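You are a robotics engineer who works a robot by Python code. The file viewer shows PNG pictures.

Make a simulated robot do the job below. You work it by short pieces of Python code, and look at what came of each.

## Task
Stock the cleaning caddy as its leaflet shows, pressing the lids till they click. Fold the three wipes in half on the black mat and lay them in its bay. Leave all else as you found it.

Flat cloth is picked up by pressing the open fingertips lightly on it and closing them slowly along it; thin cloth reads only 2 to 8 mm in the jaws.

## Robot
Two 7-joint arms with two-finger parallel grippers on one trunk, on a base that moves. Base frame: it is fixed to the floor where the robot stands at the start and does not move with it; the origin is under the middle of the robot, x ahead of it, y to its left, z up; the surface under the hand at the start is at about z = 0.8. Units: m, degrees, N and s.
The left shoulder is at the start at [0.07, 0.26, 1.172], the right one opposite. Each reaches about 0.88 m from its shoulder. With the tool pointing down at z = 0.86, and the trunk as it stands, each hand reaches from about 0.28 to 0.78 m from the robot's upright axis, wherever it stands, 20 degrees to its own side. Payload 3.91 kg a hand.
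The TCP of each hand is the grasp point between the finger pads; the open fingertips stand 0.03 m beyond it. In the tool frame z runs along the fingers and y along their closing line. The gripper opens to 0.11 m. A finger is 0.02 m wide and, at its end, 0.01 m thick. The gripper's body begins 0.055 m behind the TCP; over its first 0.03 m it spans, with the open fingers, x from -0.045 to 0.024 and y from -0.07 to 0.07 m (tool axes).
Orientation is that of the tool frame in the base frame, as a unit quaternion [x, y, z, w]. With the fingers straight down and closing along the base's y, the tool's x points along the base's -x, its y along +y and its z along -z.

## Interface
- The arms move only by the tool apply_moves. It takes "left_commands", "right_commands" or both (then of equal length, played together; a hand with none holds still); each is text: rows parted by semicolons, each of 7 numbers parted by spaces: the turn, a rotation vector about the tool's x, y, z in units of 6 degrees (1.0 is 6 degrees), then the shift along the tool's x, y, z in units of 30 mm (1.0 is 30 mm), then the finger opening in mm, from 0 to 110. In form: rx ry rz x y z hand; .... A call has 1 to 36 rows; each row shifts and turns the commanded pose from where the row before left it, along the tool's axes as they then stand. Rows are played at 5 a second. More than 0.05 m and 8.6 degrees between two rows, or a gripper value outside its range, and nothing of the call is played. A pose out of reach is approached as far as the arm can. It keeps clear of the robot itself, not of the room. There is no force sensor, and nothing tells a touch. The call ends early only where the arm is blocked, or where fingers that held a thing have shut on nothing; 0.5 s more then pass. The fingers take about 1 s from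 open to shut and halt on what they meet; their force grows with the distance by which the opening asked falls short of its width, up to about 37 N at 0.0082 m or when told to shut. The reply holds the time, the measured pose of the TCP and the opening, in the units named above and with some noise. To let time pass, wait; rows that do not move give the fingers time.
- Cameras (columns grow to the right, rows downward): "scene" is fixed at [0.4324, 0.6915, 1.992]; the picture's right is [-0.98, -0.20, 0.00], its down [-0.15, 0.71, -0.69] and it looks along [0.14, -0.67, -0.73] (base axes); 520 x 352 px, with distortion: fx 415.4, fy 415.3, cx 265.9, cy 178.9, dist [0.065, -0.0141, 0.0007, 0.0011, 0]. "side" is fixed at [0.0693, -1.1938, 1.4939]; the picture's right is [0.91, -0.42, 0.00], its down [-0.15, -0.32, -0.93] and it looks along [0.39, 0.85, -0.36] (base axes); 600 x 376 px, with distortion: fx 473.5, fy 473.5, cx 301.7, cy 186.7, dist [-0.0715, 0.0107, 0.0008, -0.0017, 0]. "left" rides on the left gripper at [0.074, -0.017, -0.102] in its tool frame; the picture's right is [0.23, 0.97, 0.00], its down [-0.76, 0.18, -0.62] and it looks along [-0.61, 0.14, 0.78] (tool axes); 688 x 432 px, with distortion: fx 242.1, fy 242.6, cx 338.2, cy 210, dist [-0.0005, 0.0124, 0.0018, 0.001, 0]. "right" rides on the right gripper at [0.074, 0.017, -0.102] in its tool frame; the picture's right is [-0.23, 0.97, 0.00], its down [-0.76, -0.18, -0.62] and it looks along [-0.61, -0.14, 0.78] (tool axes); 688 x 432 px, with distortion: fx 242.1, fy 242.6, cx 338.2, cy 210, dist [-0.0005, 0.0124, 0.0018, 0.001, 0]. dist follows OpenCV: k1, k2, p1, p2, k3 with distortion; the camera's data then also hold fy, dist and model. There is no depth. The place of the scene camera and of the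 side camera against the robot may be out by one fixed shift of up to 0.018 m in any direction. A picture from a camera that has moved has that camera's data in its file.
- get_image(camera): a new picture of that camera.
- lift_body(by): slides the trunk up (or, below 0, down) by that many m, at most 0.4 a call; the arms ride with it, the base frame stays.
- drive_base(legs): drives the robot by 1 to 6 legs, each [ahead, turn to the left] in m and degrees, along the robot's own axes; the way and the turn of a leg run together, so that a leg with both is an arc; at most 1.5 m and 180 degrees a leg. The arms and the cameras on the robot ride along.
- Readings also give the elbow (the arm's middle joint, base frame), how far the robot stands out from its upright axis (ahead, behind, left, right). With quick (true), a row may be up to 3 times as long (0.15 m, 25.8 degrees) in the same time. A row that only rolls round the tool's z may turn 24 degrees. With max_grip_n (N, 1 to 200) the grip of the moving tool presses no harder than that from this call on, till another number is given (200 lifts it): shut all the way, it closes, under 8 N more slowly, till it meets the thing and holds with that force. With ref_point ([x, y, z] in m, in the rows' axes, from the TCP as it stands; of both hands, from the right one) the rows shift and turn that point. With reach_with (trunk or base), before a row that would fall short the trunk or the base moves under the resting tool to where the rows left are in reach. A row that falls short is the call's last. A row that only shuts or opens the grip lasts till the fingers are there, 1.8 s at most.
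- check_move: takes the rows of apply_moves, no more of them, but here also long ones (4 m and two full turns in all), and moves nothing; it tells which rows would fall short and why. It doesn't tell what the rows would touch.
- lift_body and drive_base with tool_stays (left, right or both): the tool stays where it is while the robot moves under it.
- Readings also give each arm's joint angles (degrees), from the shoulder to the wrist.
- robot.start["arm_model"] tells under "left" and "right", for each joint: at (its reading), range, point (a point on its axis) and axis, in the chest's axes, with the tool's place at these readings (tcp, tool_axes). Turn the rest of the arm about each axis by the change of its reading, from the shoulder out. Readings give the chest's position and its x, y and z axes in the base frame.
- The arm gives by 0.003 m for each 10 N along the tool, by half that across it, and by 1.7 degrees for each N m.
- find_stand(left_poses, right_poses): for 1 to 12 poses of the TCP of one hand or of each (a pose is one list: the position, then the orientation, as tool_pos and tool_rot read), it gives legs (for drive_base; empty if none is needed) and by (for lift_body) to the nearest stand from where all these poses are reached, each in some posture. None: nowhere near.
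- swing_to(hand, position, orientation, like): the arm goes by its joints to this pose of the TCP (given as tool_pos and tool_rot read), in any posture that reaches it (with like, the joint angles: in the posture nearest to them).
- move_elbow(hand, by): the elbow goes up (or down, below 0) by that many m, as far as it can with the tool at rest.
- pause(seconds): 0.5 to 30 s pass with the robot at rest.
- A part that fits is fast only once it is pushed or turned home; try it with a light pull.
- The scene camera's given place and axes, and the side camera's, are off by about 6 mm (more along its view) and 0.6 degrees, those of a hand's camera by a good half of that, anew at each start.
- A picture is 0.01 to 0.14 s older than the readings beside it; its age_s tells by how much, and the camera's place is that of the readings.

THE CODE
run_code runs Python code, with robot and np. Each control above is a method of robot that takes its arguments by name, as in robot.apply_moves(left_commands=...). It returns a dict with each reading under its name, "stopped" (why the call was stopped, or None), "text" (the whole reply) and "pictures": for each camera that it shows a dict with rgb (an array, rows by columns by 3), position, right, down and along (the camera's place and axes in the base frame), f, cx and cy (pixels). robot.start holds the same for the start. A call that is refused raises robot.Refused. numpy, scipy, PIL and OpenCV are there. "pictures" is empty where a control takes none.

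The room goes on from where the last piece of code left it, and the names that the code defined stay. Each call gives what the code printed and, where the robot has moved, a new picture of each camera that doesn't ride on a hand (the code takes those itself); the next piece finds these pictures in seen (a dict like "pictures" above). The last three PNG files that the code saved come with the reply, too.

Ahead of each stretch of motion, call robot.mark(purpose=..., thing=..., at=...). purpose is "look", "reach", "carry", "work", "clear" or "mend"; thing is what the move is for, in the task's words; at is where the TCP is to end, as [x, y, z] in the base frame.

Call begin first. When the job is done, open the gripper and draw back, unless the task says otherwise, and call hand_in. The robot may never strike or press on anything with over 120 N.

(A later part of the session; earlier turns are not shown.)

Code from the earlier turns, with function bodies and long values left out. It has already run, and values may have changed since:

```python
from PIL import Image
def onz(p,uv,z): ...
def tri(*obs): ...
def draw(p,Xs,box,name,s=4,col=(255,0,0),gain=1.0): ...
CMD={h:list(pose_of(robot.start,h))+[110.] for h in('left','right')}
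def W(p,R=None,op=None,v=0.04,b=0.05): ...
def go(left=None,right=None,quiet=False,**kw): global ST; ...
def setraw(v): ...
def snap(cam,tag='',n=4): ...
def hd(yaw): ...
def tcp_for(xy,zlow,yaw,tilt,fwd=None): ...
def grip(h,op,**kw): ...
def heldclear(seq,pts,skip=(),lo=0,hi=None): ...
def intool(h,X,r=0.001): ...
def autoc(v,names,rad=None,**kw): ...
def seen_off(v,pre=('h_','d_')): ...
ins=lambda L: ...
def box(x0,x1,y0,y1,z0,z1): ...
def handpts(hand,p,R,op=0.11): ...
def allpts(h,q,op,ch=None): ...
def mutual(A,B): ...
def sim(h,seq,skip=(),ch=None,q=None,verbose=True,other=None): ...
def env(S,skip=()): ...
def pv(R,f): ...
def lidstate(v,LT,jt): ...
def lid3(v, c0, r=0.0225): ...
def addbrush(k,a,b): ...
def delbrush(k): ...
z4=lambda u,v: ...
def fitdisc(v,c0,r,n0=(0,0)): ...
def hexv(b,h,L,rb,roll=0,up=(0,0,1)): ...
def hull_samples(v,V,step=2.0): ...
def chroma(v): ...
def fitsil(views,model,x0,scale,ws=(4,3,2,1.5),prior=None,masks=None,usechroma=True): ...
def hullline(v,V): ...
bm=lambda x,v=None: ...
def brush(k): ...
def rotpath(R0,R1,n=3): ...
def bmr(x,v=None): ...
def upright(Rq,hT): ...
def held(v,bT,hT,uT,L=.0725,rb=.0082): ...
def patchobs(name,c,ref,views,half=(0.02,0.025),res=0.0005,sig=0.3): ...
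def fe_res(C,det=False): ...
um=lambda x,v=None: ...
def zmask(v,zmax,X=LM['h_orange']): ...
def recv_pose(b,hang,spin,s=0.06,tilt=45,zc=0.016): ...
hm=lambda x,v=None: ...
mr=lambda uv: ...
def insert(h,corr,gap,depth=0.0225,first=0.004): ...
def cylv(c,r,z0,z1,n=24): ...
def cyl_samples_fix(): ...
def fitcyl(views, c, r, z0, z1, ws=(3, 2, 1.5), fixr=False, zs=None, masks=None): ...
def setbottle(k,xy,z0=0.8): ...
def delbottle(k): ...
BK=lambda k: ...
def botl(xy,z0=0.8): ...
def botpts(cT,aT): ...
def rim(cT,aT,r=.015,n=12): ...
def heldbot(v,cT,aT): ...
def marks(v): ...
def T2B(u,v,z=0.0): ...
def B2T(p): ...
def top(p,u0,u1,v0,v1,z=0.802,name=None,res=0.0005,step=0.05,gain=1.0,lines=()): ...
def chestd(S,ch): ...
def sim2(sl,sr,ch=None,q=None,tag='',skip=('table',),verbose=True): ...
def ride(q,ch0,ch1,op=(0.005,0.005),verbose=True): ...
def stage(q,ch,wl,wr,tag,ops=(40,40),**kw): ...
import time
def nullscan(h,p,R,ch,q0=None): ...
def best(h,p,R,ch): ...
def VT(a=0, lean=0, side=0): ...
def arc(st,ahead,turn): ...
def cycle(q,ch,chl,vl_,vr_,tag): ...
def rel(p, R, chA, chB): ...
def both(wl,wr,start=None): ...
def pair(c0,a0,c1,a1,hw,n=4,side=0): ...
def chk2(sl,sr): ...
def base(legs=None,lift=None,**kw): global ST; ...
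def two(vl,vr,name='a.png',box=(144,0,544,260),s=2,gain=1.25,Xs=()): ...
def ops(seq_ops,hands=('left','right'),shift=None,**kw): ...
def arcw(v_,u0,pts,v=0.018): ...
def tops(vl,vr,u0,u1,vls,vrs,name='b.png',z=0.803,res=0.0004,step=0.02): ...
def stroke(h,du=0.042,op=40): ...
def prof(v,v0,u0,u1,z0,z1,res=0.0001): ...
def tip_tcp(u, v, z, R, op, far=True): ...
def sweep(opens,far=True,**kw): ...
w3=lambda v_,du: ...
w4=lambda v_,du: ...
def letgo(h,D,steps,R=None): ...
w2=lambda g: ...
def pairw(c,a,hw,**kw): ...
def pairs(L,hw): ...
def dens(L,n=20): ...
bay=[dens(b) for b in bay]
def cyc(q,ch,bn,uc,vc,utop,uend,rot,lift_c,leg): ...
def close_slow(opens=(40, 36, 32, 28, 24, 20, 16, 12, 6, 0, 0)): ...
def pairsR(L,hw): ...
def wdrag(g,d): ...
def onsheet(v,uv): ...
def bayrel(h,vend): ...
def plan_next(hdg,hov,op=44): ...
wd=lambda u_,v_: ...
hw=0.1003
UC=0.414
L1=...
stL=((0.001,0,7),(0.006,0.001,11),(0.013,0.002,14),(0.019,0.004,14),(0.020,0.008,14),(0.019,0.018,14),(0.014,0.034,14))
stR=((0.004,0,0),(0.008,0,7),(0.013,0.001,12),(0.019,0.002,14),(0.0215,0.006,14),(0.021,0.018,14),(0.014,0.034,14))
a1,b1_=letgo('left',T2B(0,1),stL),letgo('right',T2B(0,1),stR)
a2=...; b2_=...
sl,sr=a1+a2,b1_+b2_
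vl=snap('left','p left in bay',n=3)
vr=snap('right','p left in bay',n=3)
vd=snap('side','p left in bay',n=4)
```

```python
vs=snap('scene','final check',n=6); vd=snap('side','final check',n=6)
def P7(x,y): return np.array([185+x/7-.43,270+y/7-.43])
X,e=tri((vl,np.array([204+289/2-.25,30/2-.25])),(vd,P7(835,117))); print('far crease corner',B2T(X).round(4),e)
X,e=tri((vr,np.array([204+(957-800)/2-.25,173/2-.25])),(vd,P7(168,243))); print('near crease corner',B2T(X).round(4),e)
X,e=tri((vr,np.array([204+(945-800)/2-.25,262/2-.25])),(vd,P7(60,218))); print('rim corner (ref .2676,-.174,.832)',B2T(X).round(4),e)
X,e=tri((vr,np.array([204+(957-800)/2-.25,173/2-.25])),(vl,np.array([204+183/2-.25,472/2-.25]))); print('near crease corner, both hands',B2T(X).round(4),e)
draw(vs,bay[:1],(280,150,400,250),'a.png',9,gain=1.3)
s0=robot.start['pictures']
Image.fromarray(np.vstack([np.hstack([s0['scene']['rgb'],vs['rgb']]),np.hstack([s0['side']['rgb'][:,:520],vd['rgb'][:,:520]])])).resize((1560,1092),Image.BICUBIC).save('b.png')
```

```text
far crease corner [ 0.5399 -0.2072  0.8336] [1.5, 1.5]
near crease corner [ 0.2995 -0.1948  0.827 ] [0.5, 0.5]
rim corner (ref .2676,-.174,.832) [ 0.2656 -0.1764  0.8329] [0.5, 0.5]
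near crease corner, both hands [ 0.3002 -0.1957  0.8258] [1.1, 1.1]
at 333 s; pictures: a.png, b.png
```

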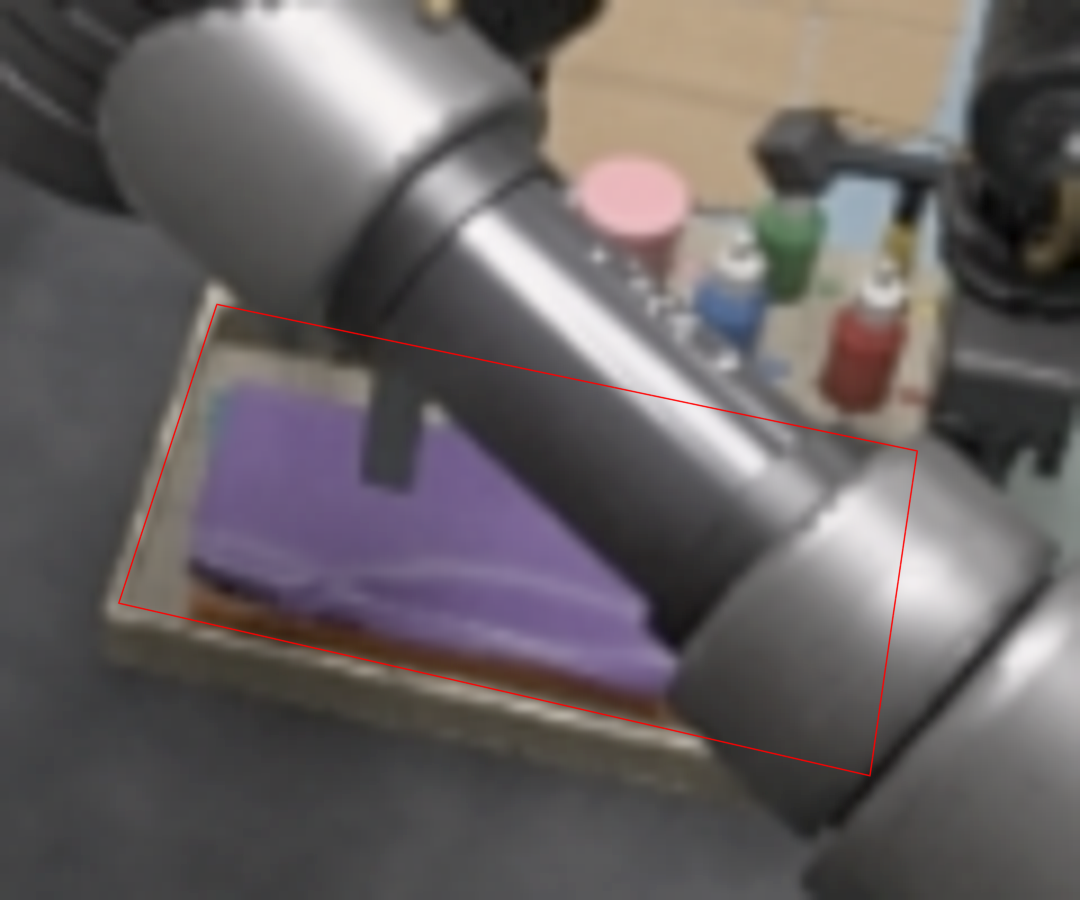

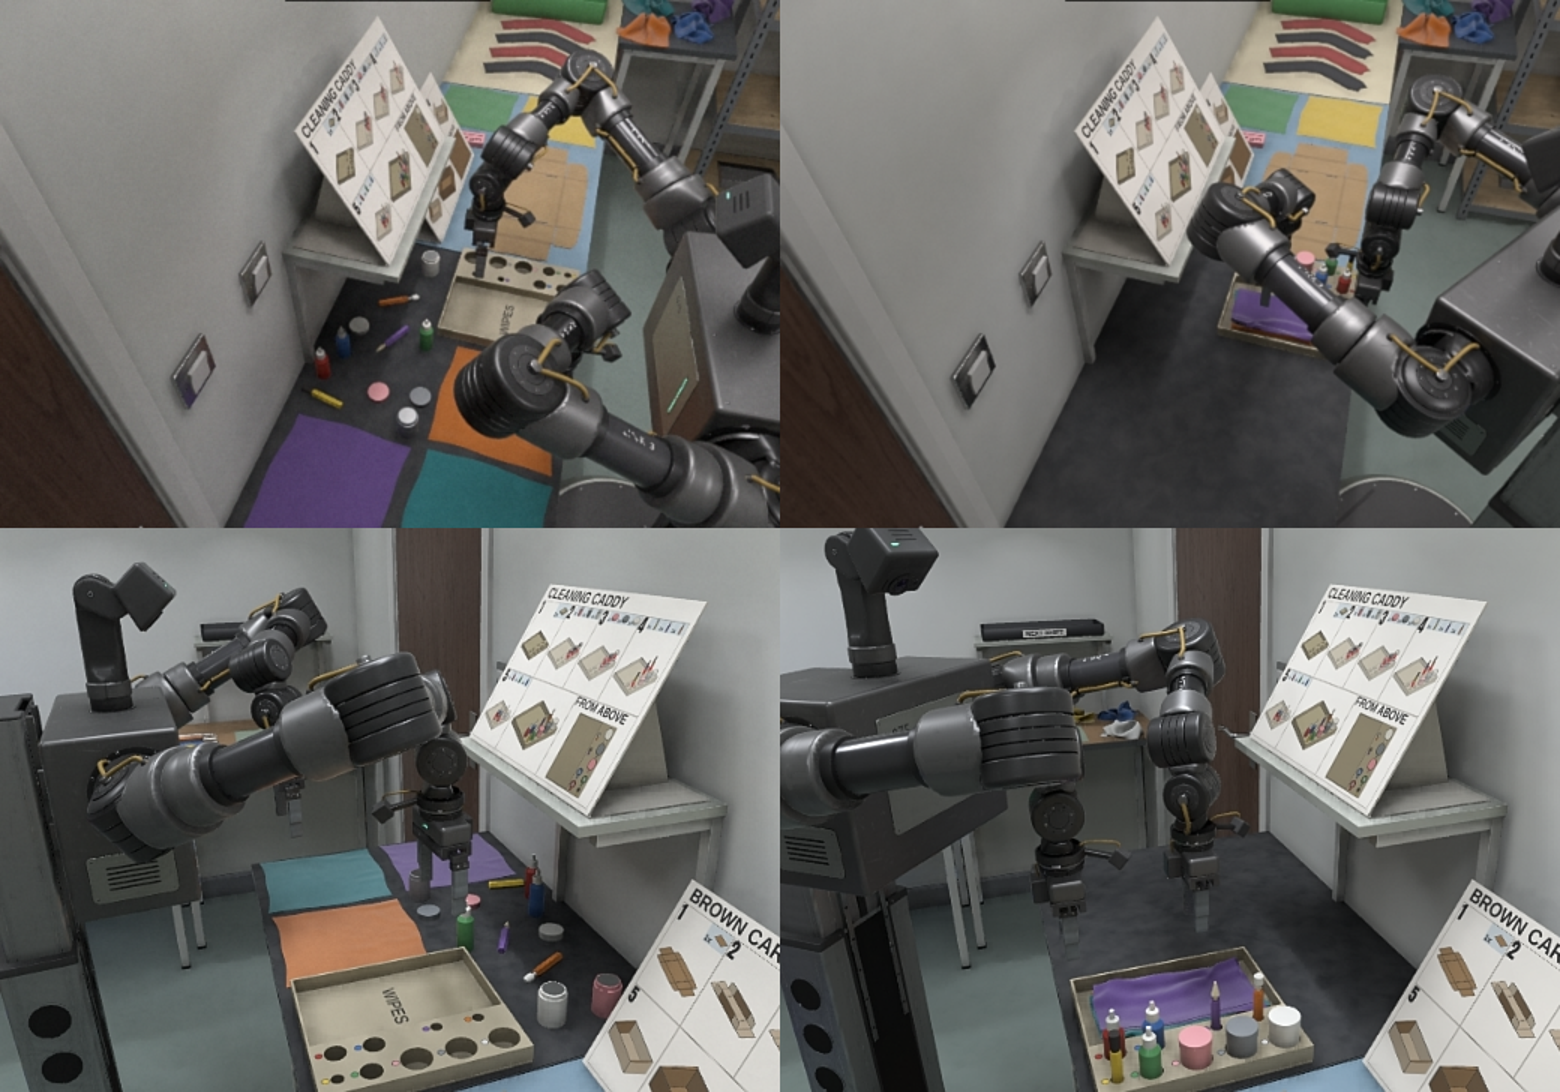

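```python
def onv(v,uv,v0):
    o=B2T(v['position']); d=B2T(onz(v,np.array(uv,float),0.8))-o; return o+d*(v0-o[1])/d[1]
ref=onv(vd,P7(60,218),-0.174),onv(vd,P7(868,63),-0.174); print('rim refs',np.round(ref,4))
for px,v0 in(((168,243),-0.195),((245,215),-0.198),((340,210),-0.201),((450,192),-0.201),((550,178),-0.201),((650,166),-0.202),((720,152),-0.204),((770,130),-0.206),((830,117),-0.207)):
    print(px,onv(vd,P7(*px),v0).round(4))
draw(vd,[],(195,275,325,345),'a.png',11,gain=1.4);
```

```text
rim refs [[ 0.2653 -0.174   0.8316]
 [ 0.5633 -0.174   0.8321]]
(168, 243) [ 0.299  -0.195   0.8274]
(245, 215) [ 0.3256 -0.198   0.8347]
(340, 210) [ 0.3581 -0.201   0.8313]
(450, 192) [ 0.3971 -0.201   0.83  ]
(550, 178) [ 0.4333 -0.201   0.8277]
(650, 166) [ 0.4699 -0.202   0.8252]
(720, 152) [ 0.4956 -0.204   0.8266]
(770, 130) [ 0.5139 -0.206   0.833 ]
(830, 117) [ 0.5365 -0.207   0.8342]
at 333 s; pictures: a.png
```

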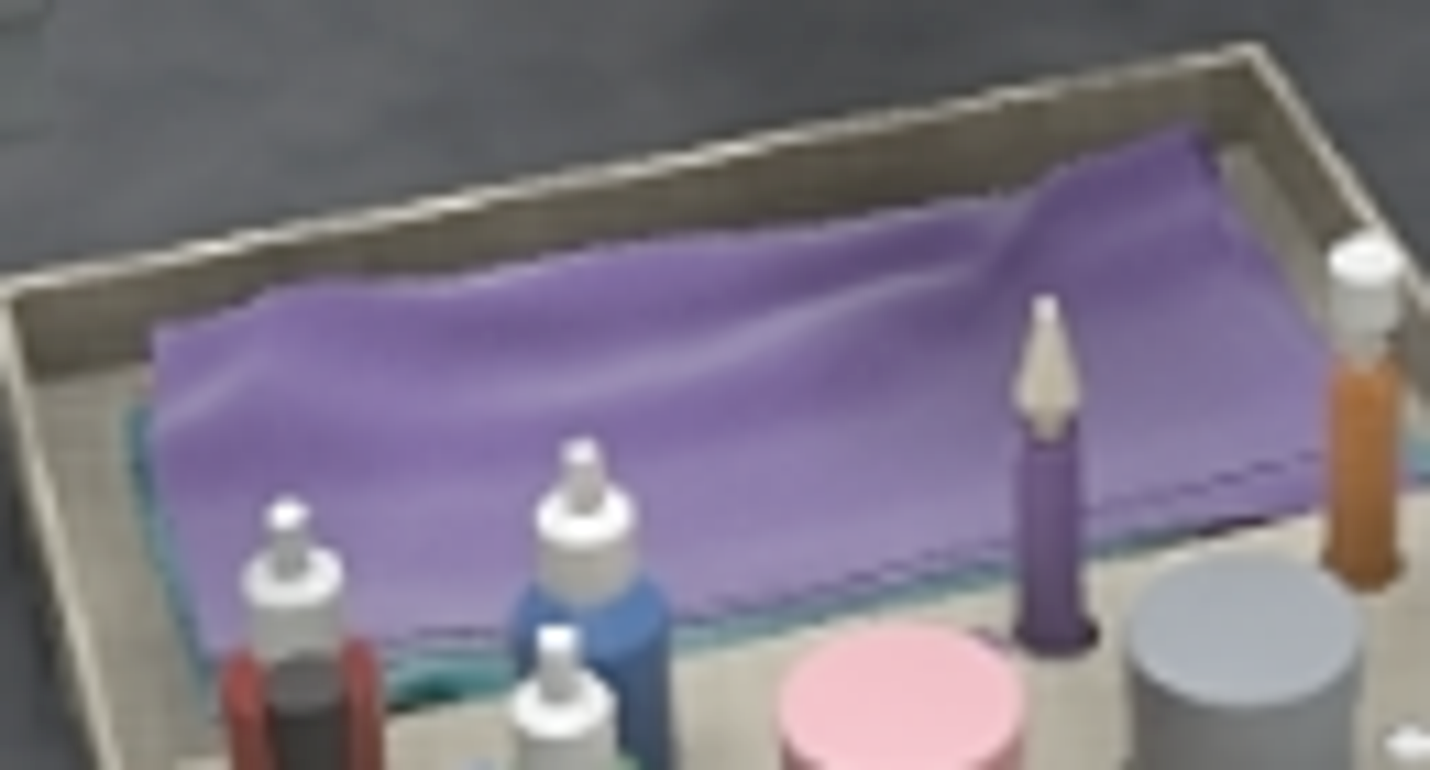

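```python
Rb=VT(-90)
def pat(u_): return [W(T2B(u_,-0.219,0.885),Rb,8,v=0.025,b=0.015),W(T2B(u_,-0.216,0.862),v=0.012,b=0.004),W(T2B(u_,-0.211,0.8435),v=0.006)]
sl,sr=both(pat(0.518),pat(0.322)); sl+=[sl[-1]]*2; sr+=[sr[-1]]*2
q=sim2(sl,sr); chk2(sl,sr)
robot.mark(purpose='work',thing='stack of wipes (pat the crease flat)',at=sl[-1][0].tolist())
go(left=sl,right=sr)
st0={h:list(CMD[h]) for h in CMD}
sl,sr=both([W(T2B(0.518,-0.212,0.885),op=12,v=0.015,b=0.015),W(T2B(0.49,-0.215,0.93),op=50,v=0.025,b=0.02),W(T2B(0.455,-0.22,0.985),op=80,v=0.025)],[W(T2B(0.322,-0.212,0.885),op=12,v=0.015,b=0.015),W(T2B(0.29,-0.22,0.93),op=50,v=0.025,b=0.02),W(T2B(0.255,-0.235,0.985),op=80,v=0.025)])
sim2(sl,sr); chk2(sl,sr)
robot.mark(purpose='clear',thing='stack of wipes',at=sl[-1][0].tolist())
go(left=sl,right=sr)
time.sleep(1.5)
vl=snap('left','end',n=3); vr=snap('right','end',n=3); vd=snap('side','end',n=6)
draw(vd,[],(185,270,365,376),'a.png',7,gain=1.3);
Image.fromarray(np.hstack([top(v,0.25,0.58,-0.37,-0.16,z=0.814,res=0.0004,gain=1.3,step=0.02) for v in(vl,vr)])).save('b.png')
two(vl,vr,'c.png',box=(204,0,604,260),s=2,gain=1.4)
```

```text
12 rows mutual 42
    l [  93   10 -123   85  -57    6   20] err 0.0002 jm (19, 5) step 3 [('baywall', 16), ('shelf', 22), ('leaflet', 39)]
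    r [  89   -7 -116  103  -65   -7  -16] err 0.0002 jm (14, 5) step 5 [('baywall', 16), ('blue', 101), ('red', 101)]
every row is in reach
left pos [ 0.4956 -0.2601  0.8447] err mm [ 0.2 -0.4  1.2] deg [ 0.01  0.23 -0.23] open 0.008 q [92.4, 10.5, -122.4, 84.4, -58.4, 5.5, 19.2] armclear [('shelf', 21), ('leaflet', 39)]
right pos [ 0.3    -0.2403  0.8435] err mm [-0.3  0.6  0. ] deg [-0.01 -0.23  0.34] open 0.0077 q [89.1, -6.8, -116.0, 103.6, -64.9, -7.0, -15.9] armclear [('baywall', 112), ('redT', 139)]
t 335.5 chest [-0.0025, -0.0036, 1.2311] base [0.0003, -0.0043, -40.2] stopped None
 9 rows mutual 42
    l [ 107   10 -112  101  -68   12   35] err 0.0002 jm (16, 5) step 3 [('baywall', 18), ('shelf', 24), ('leaflet', 41)]
    r [ 106    2 -103  130  -71    4    1] err 0.0002 jm (13, 5) step 5 [('baywall', 18), ('blue', 104), ('redC', 104)]
every row is in reach
left pos [ 0.4325 -0.2616  0.9853] err mm [0.7 1.  0.3] deg [-0.23  0.01 -0.12] open 0.0801 q [108.0, 10.0, -113.8, 102.1, -66.2, 13.0, 35.7] armclear [('leaflet', 97), ('shelf', 103)]
right pos [ 0.2317 -0.258   0.9854] err mm [0.4 0.4 0.4] deg [-0.12 -0.11  0.23] open 0.0798 q [106.1, 2.3, -103.1, 129.7, -70.4, 4.5, 1.5] armclear [('redT', 220), ('redC', 229)]
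t 337.9 chest [-0.0018, -0.0036, 1.2301] base [0.0003, -0.0043, -40.2] stopped None
at 338 s; pictures: scene, side, a.png, b.png, c.png
```

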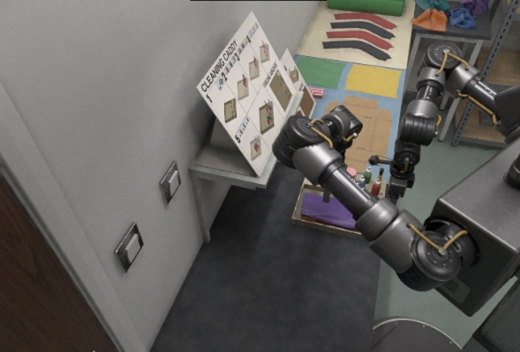

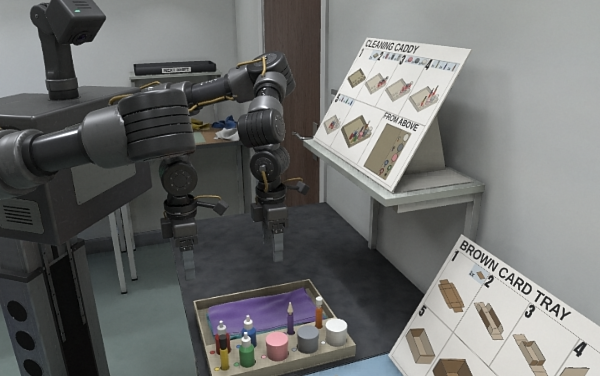

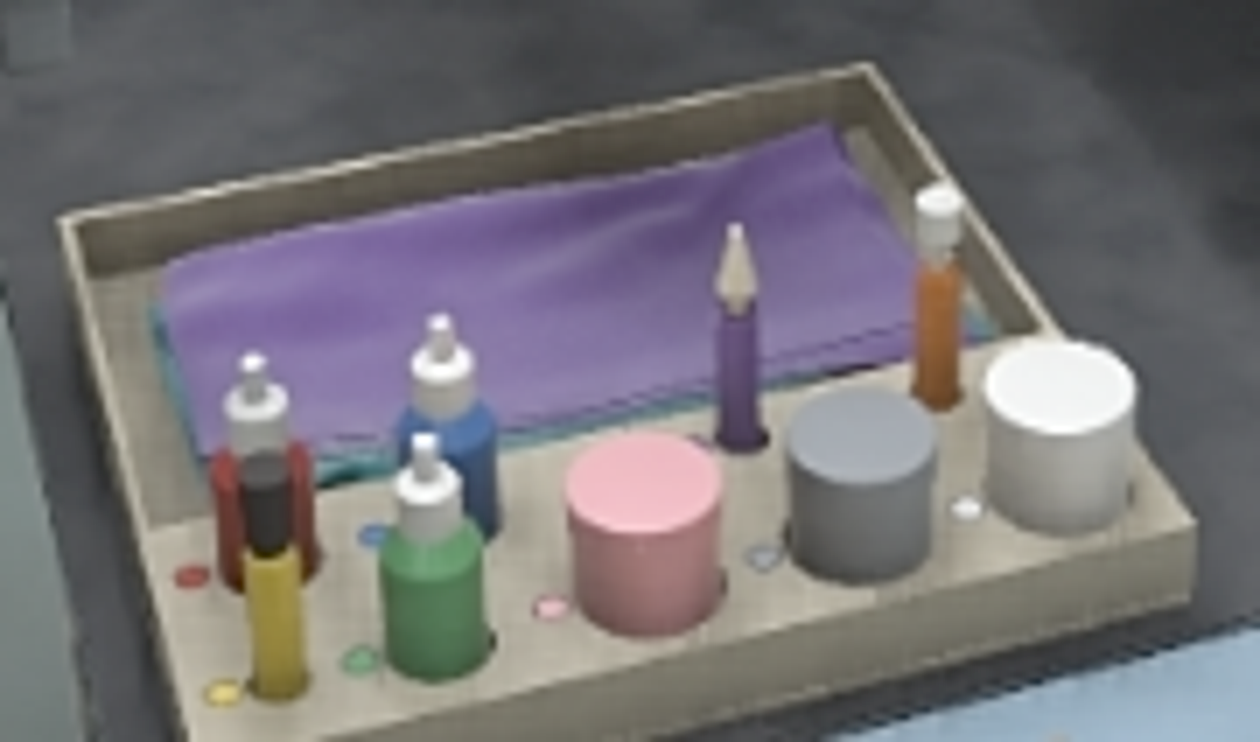

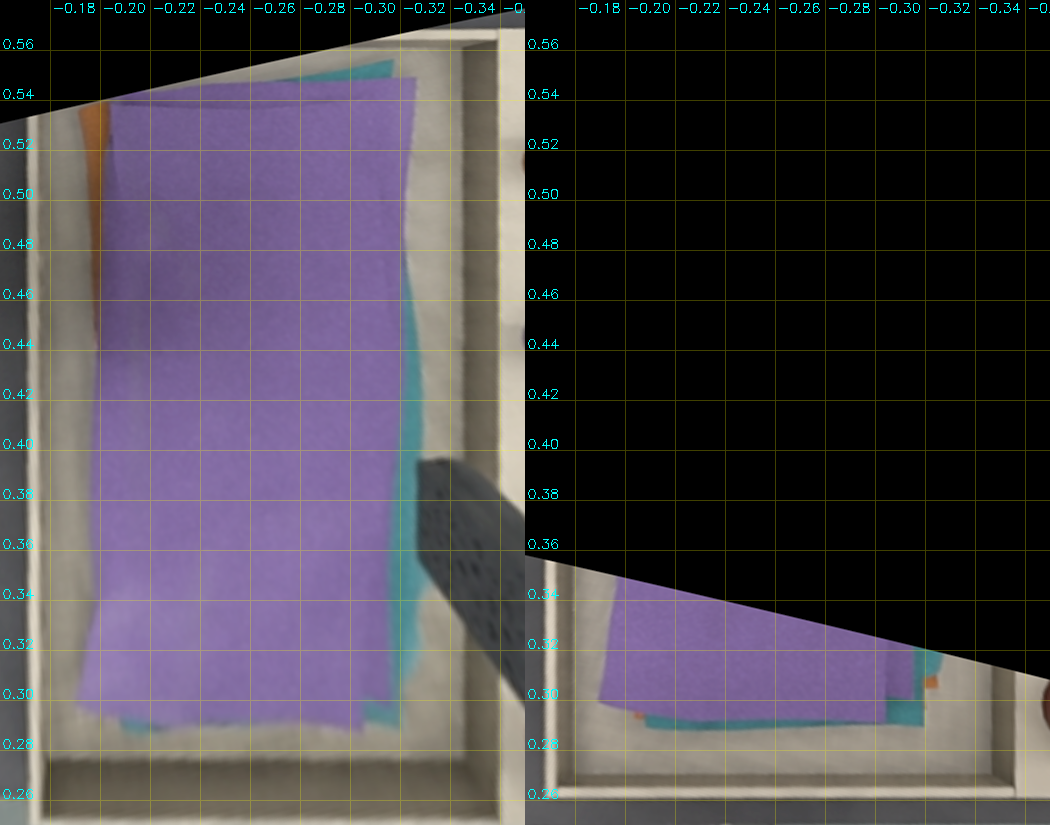

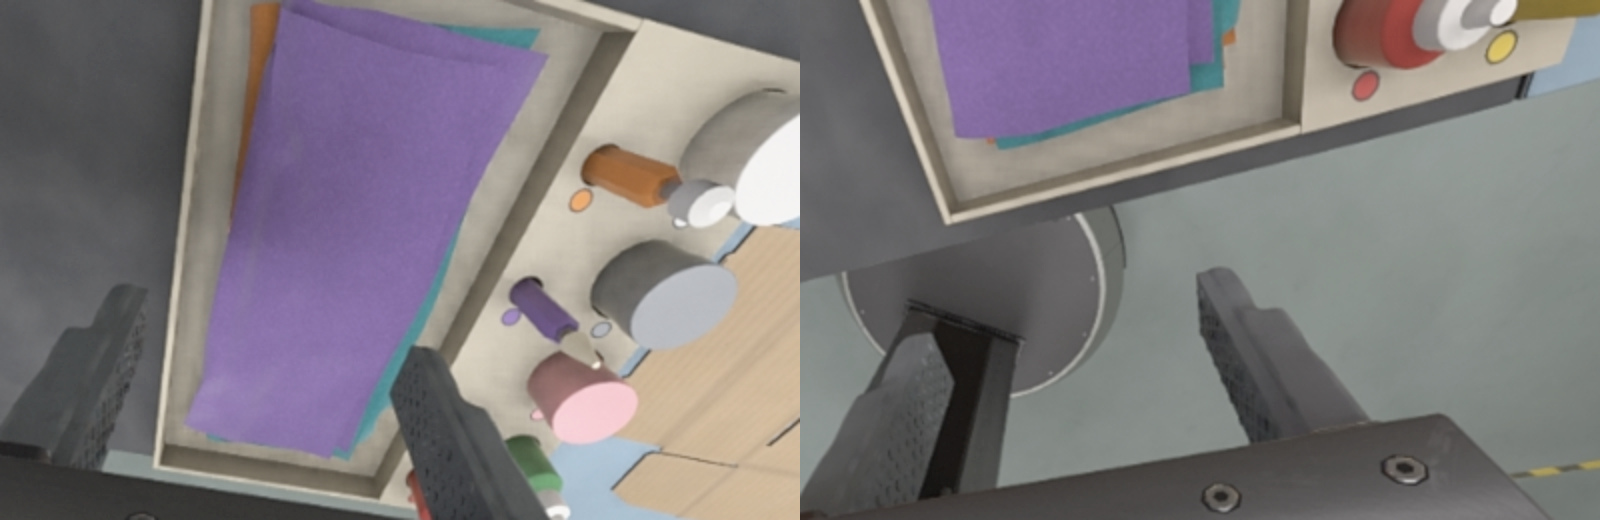

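Request:
hand_in()

```text
Handed in.
```

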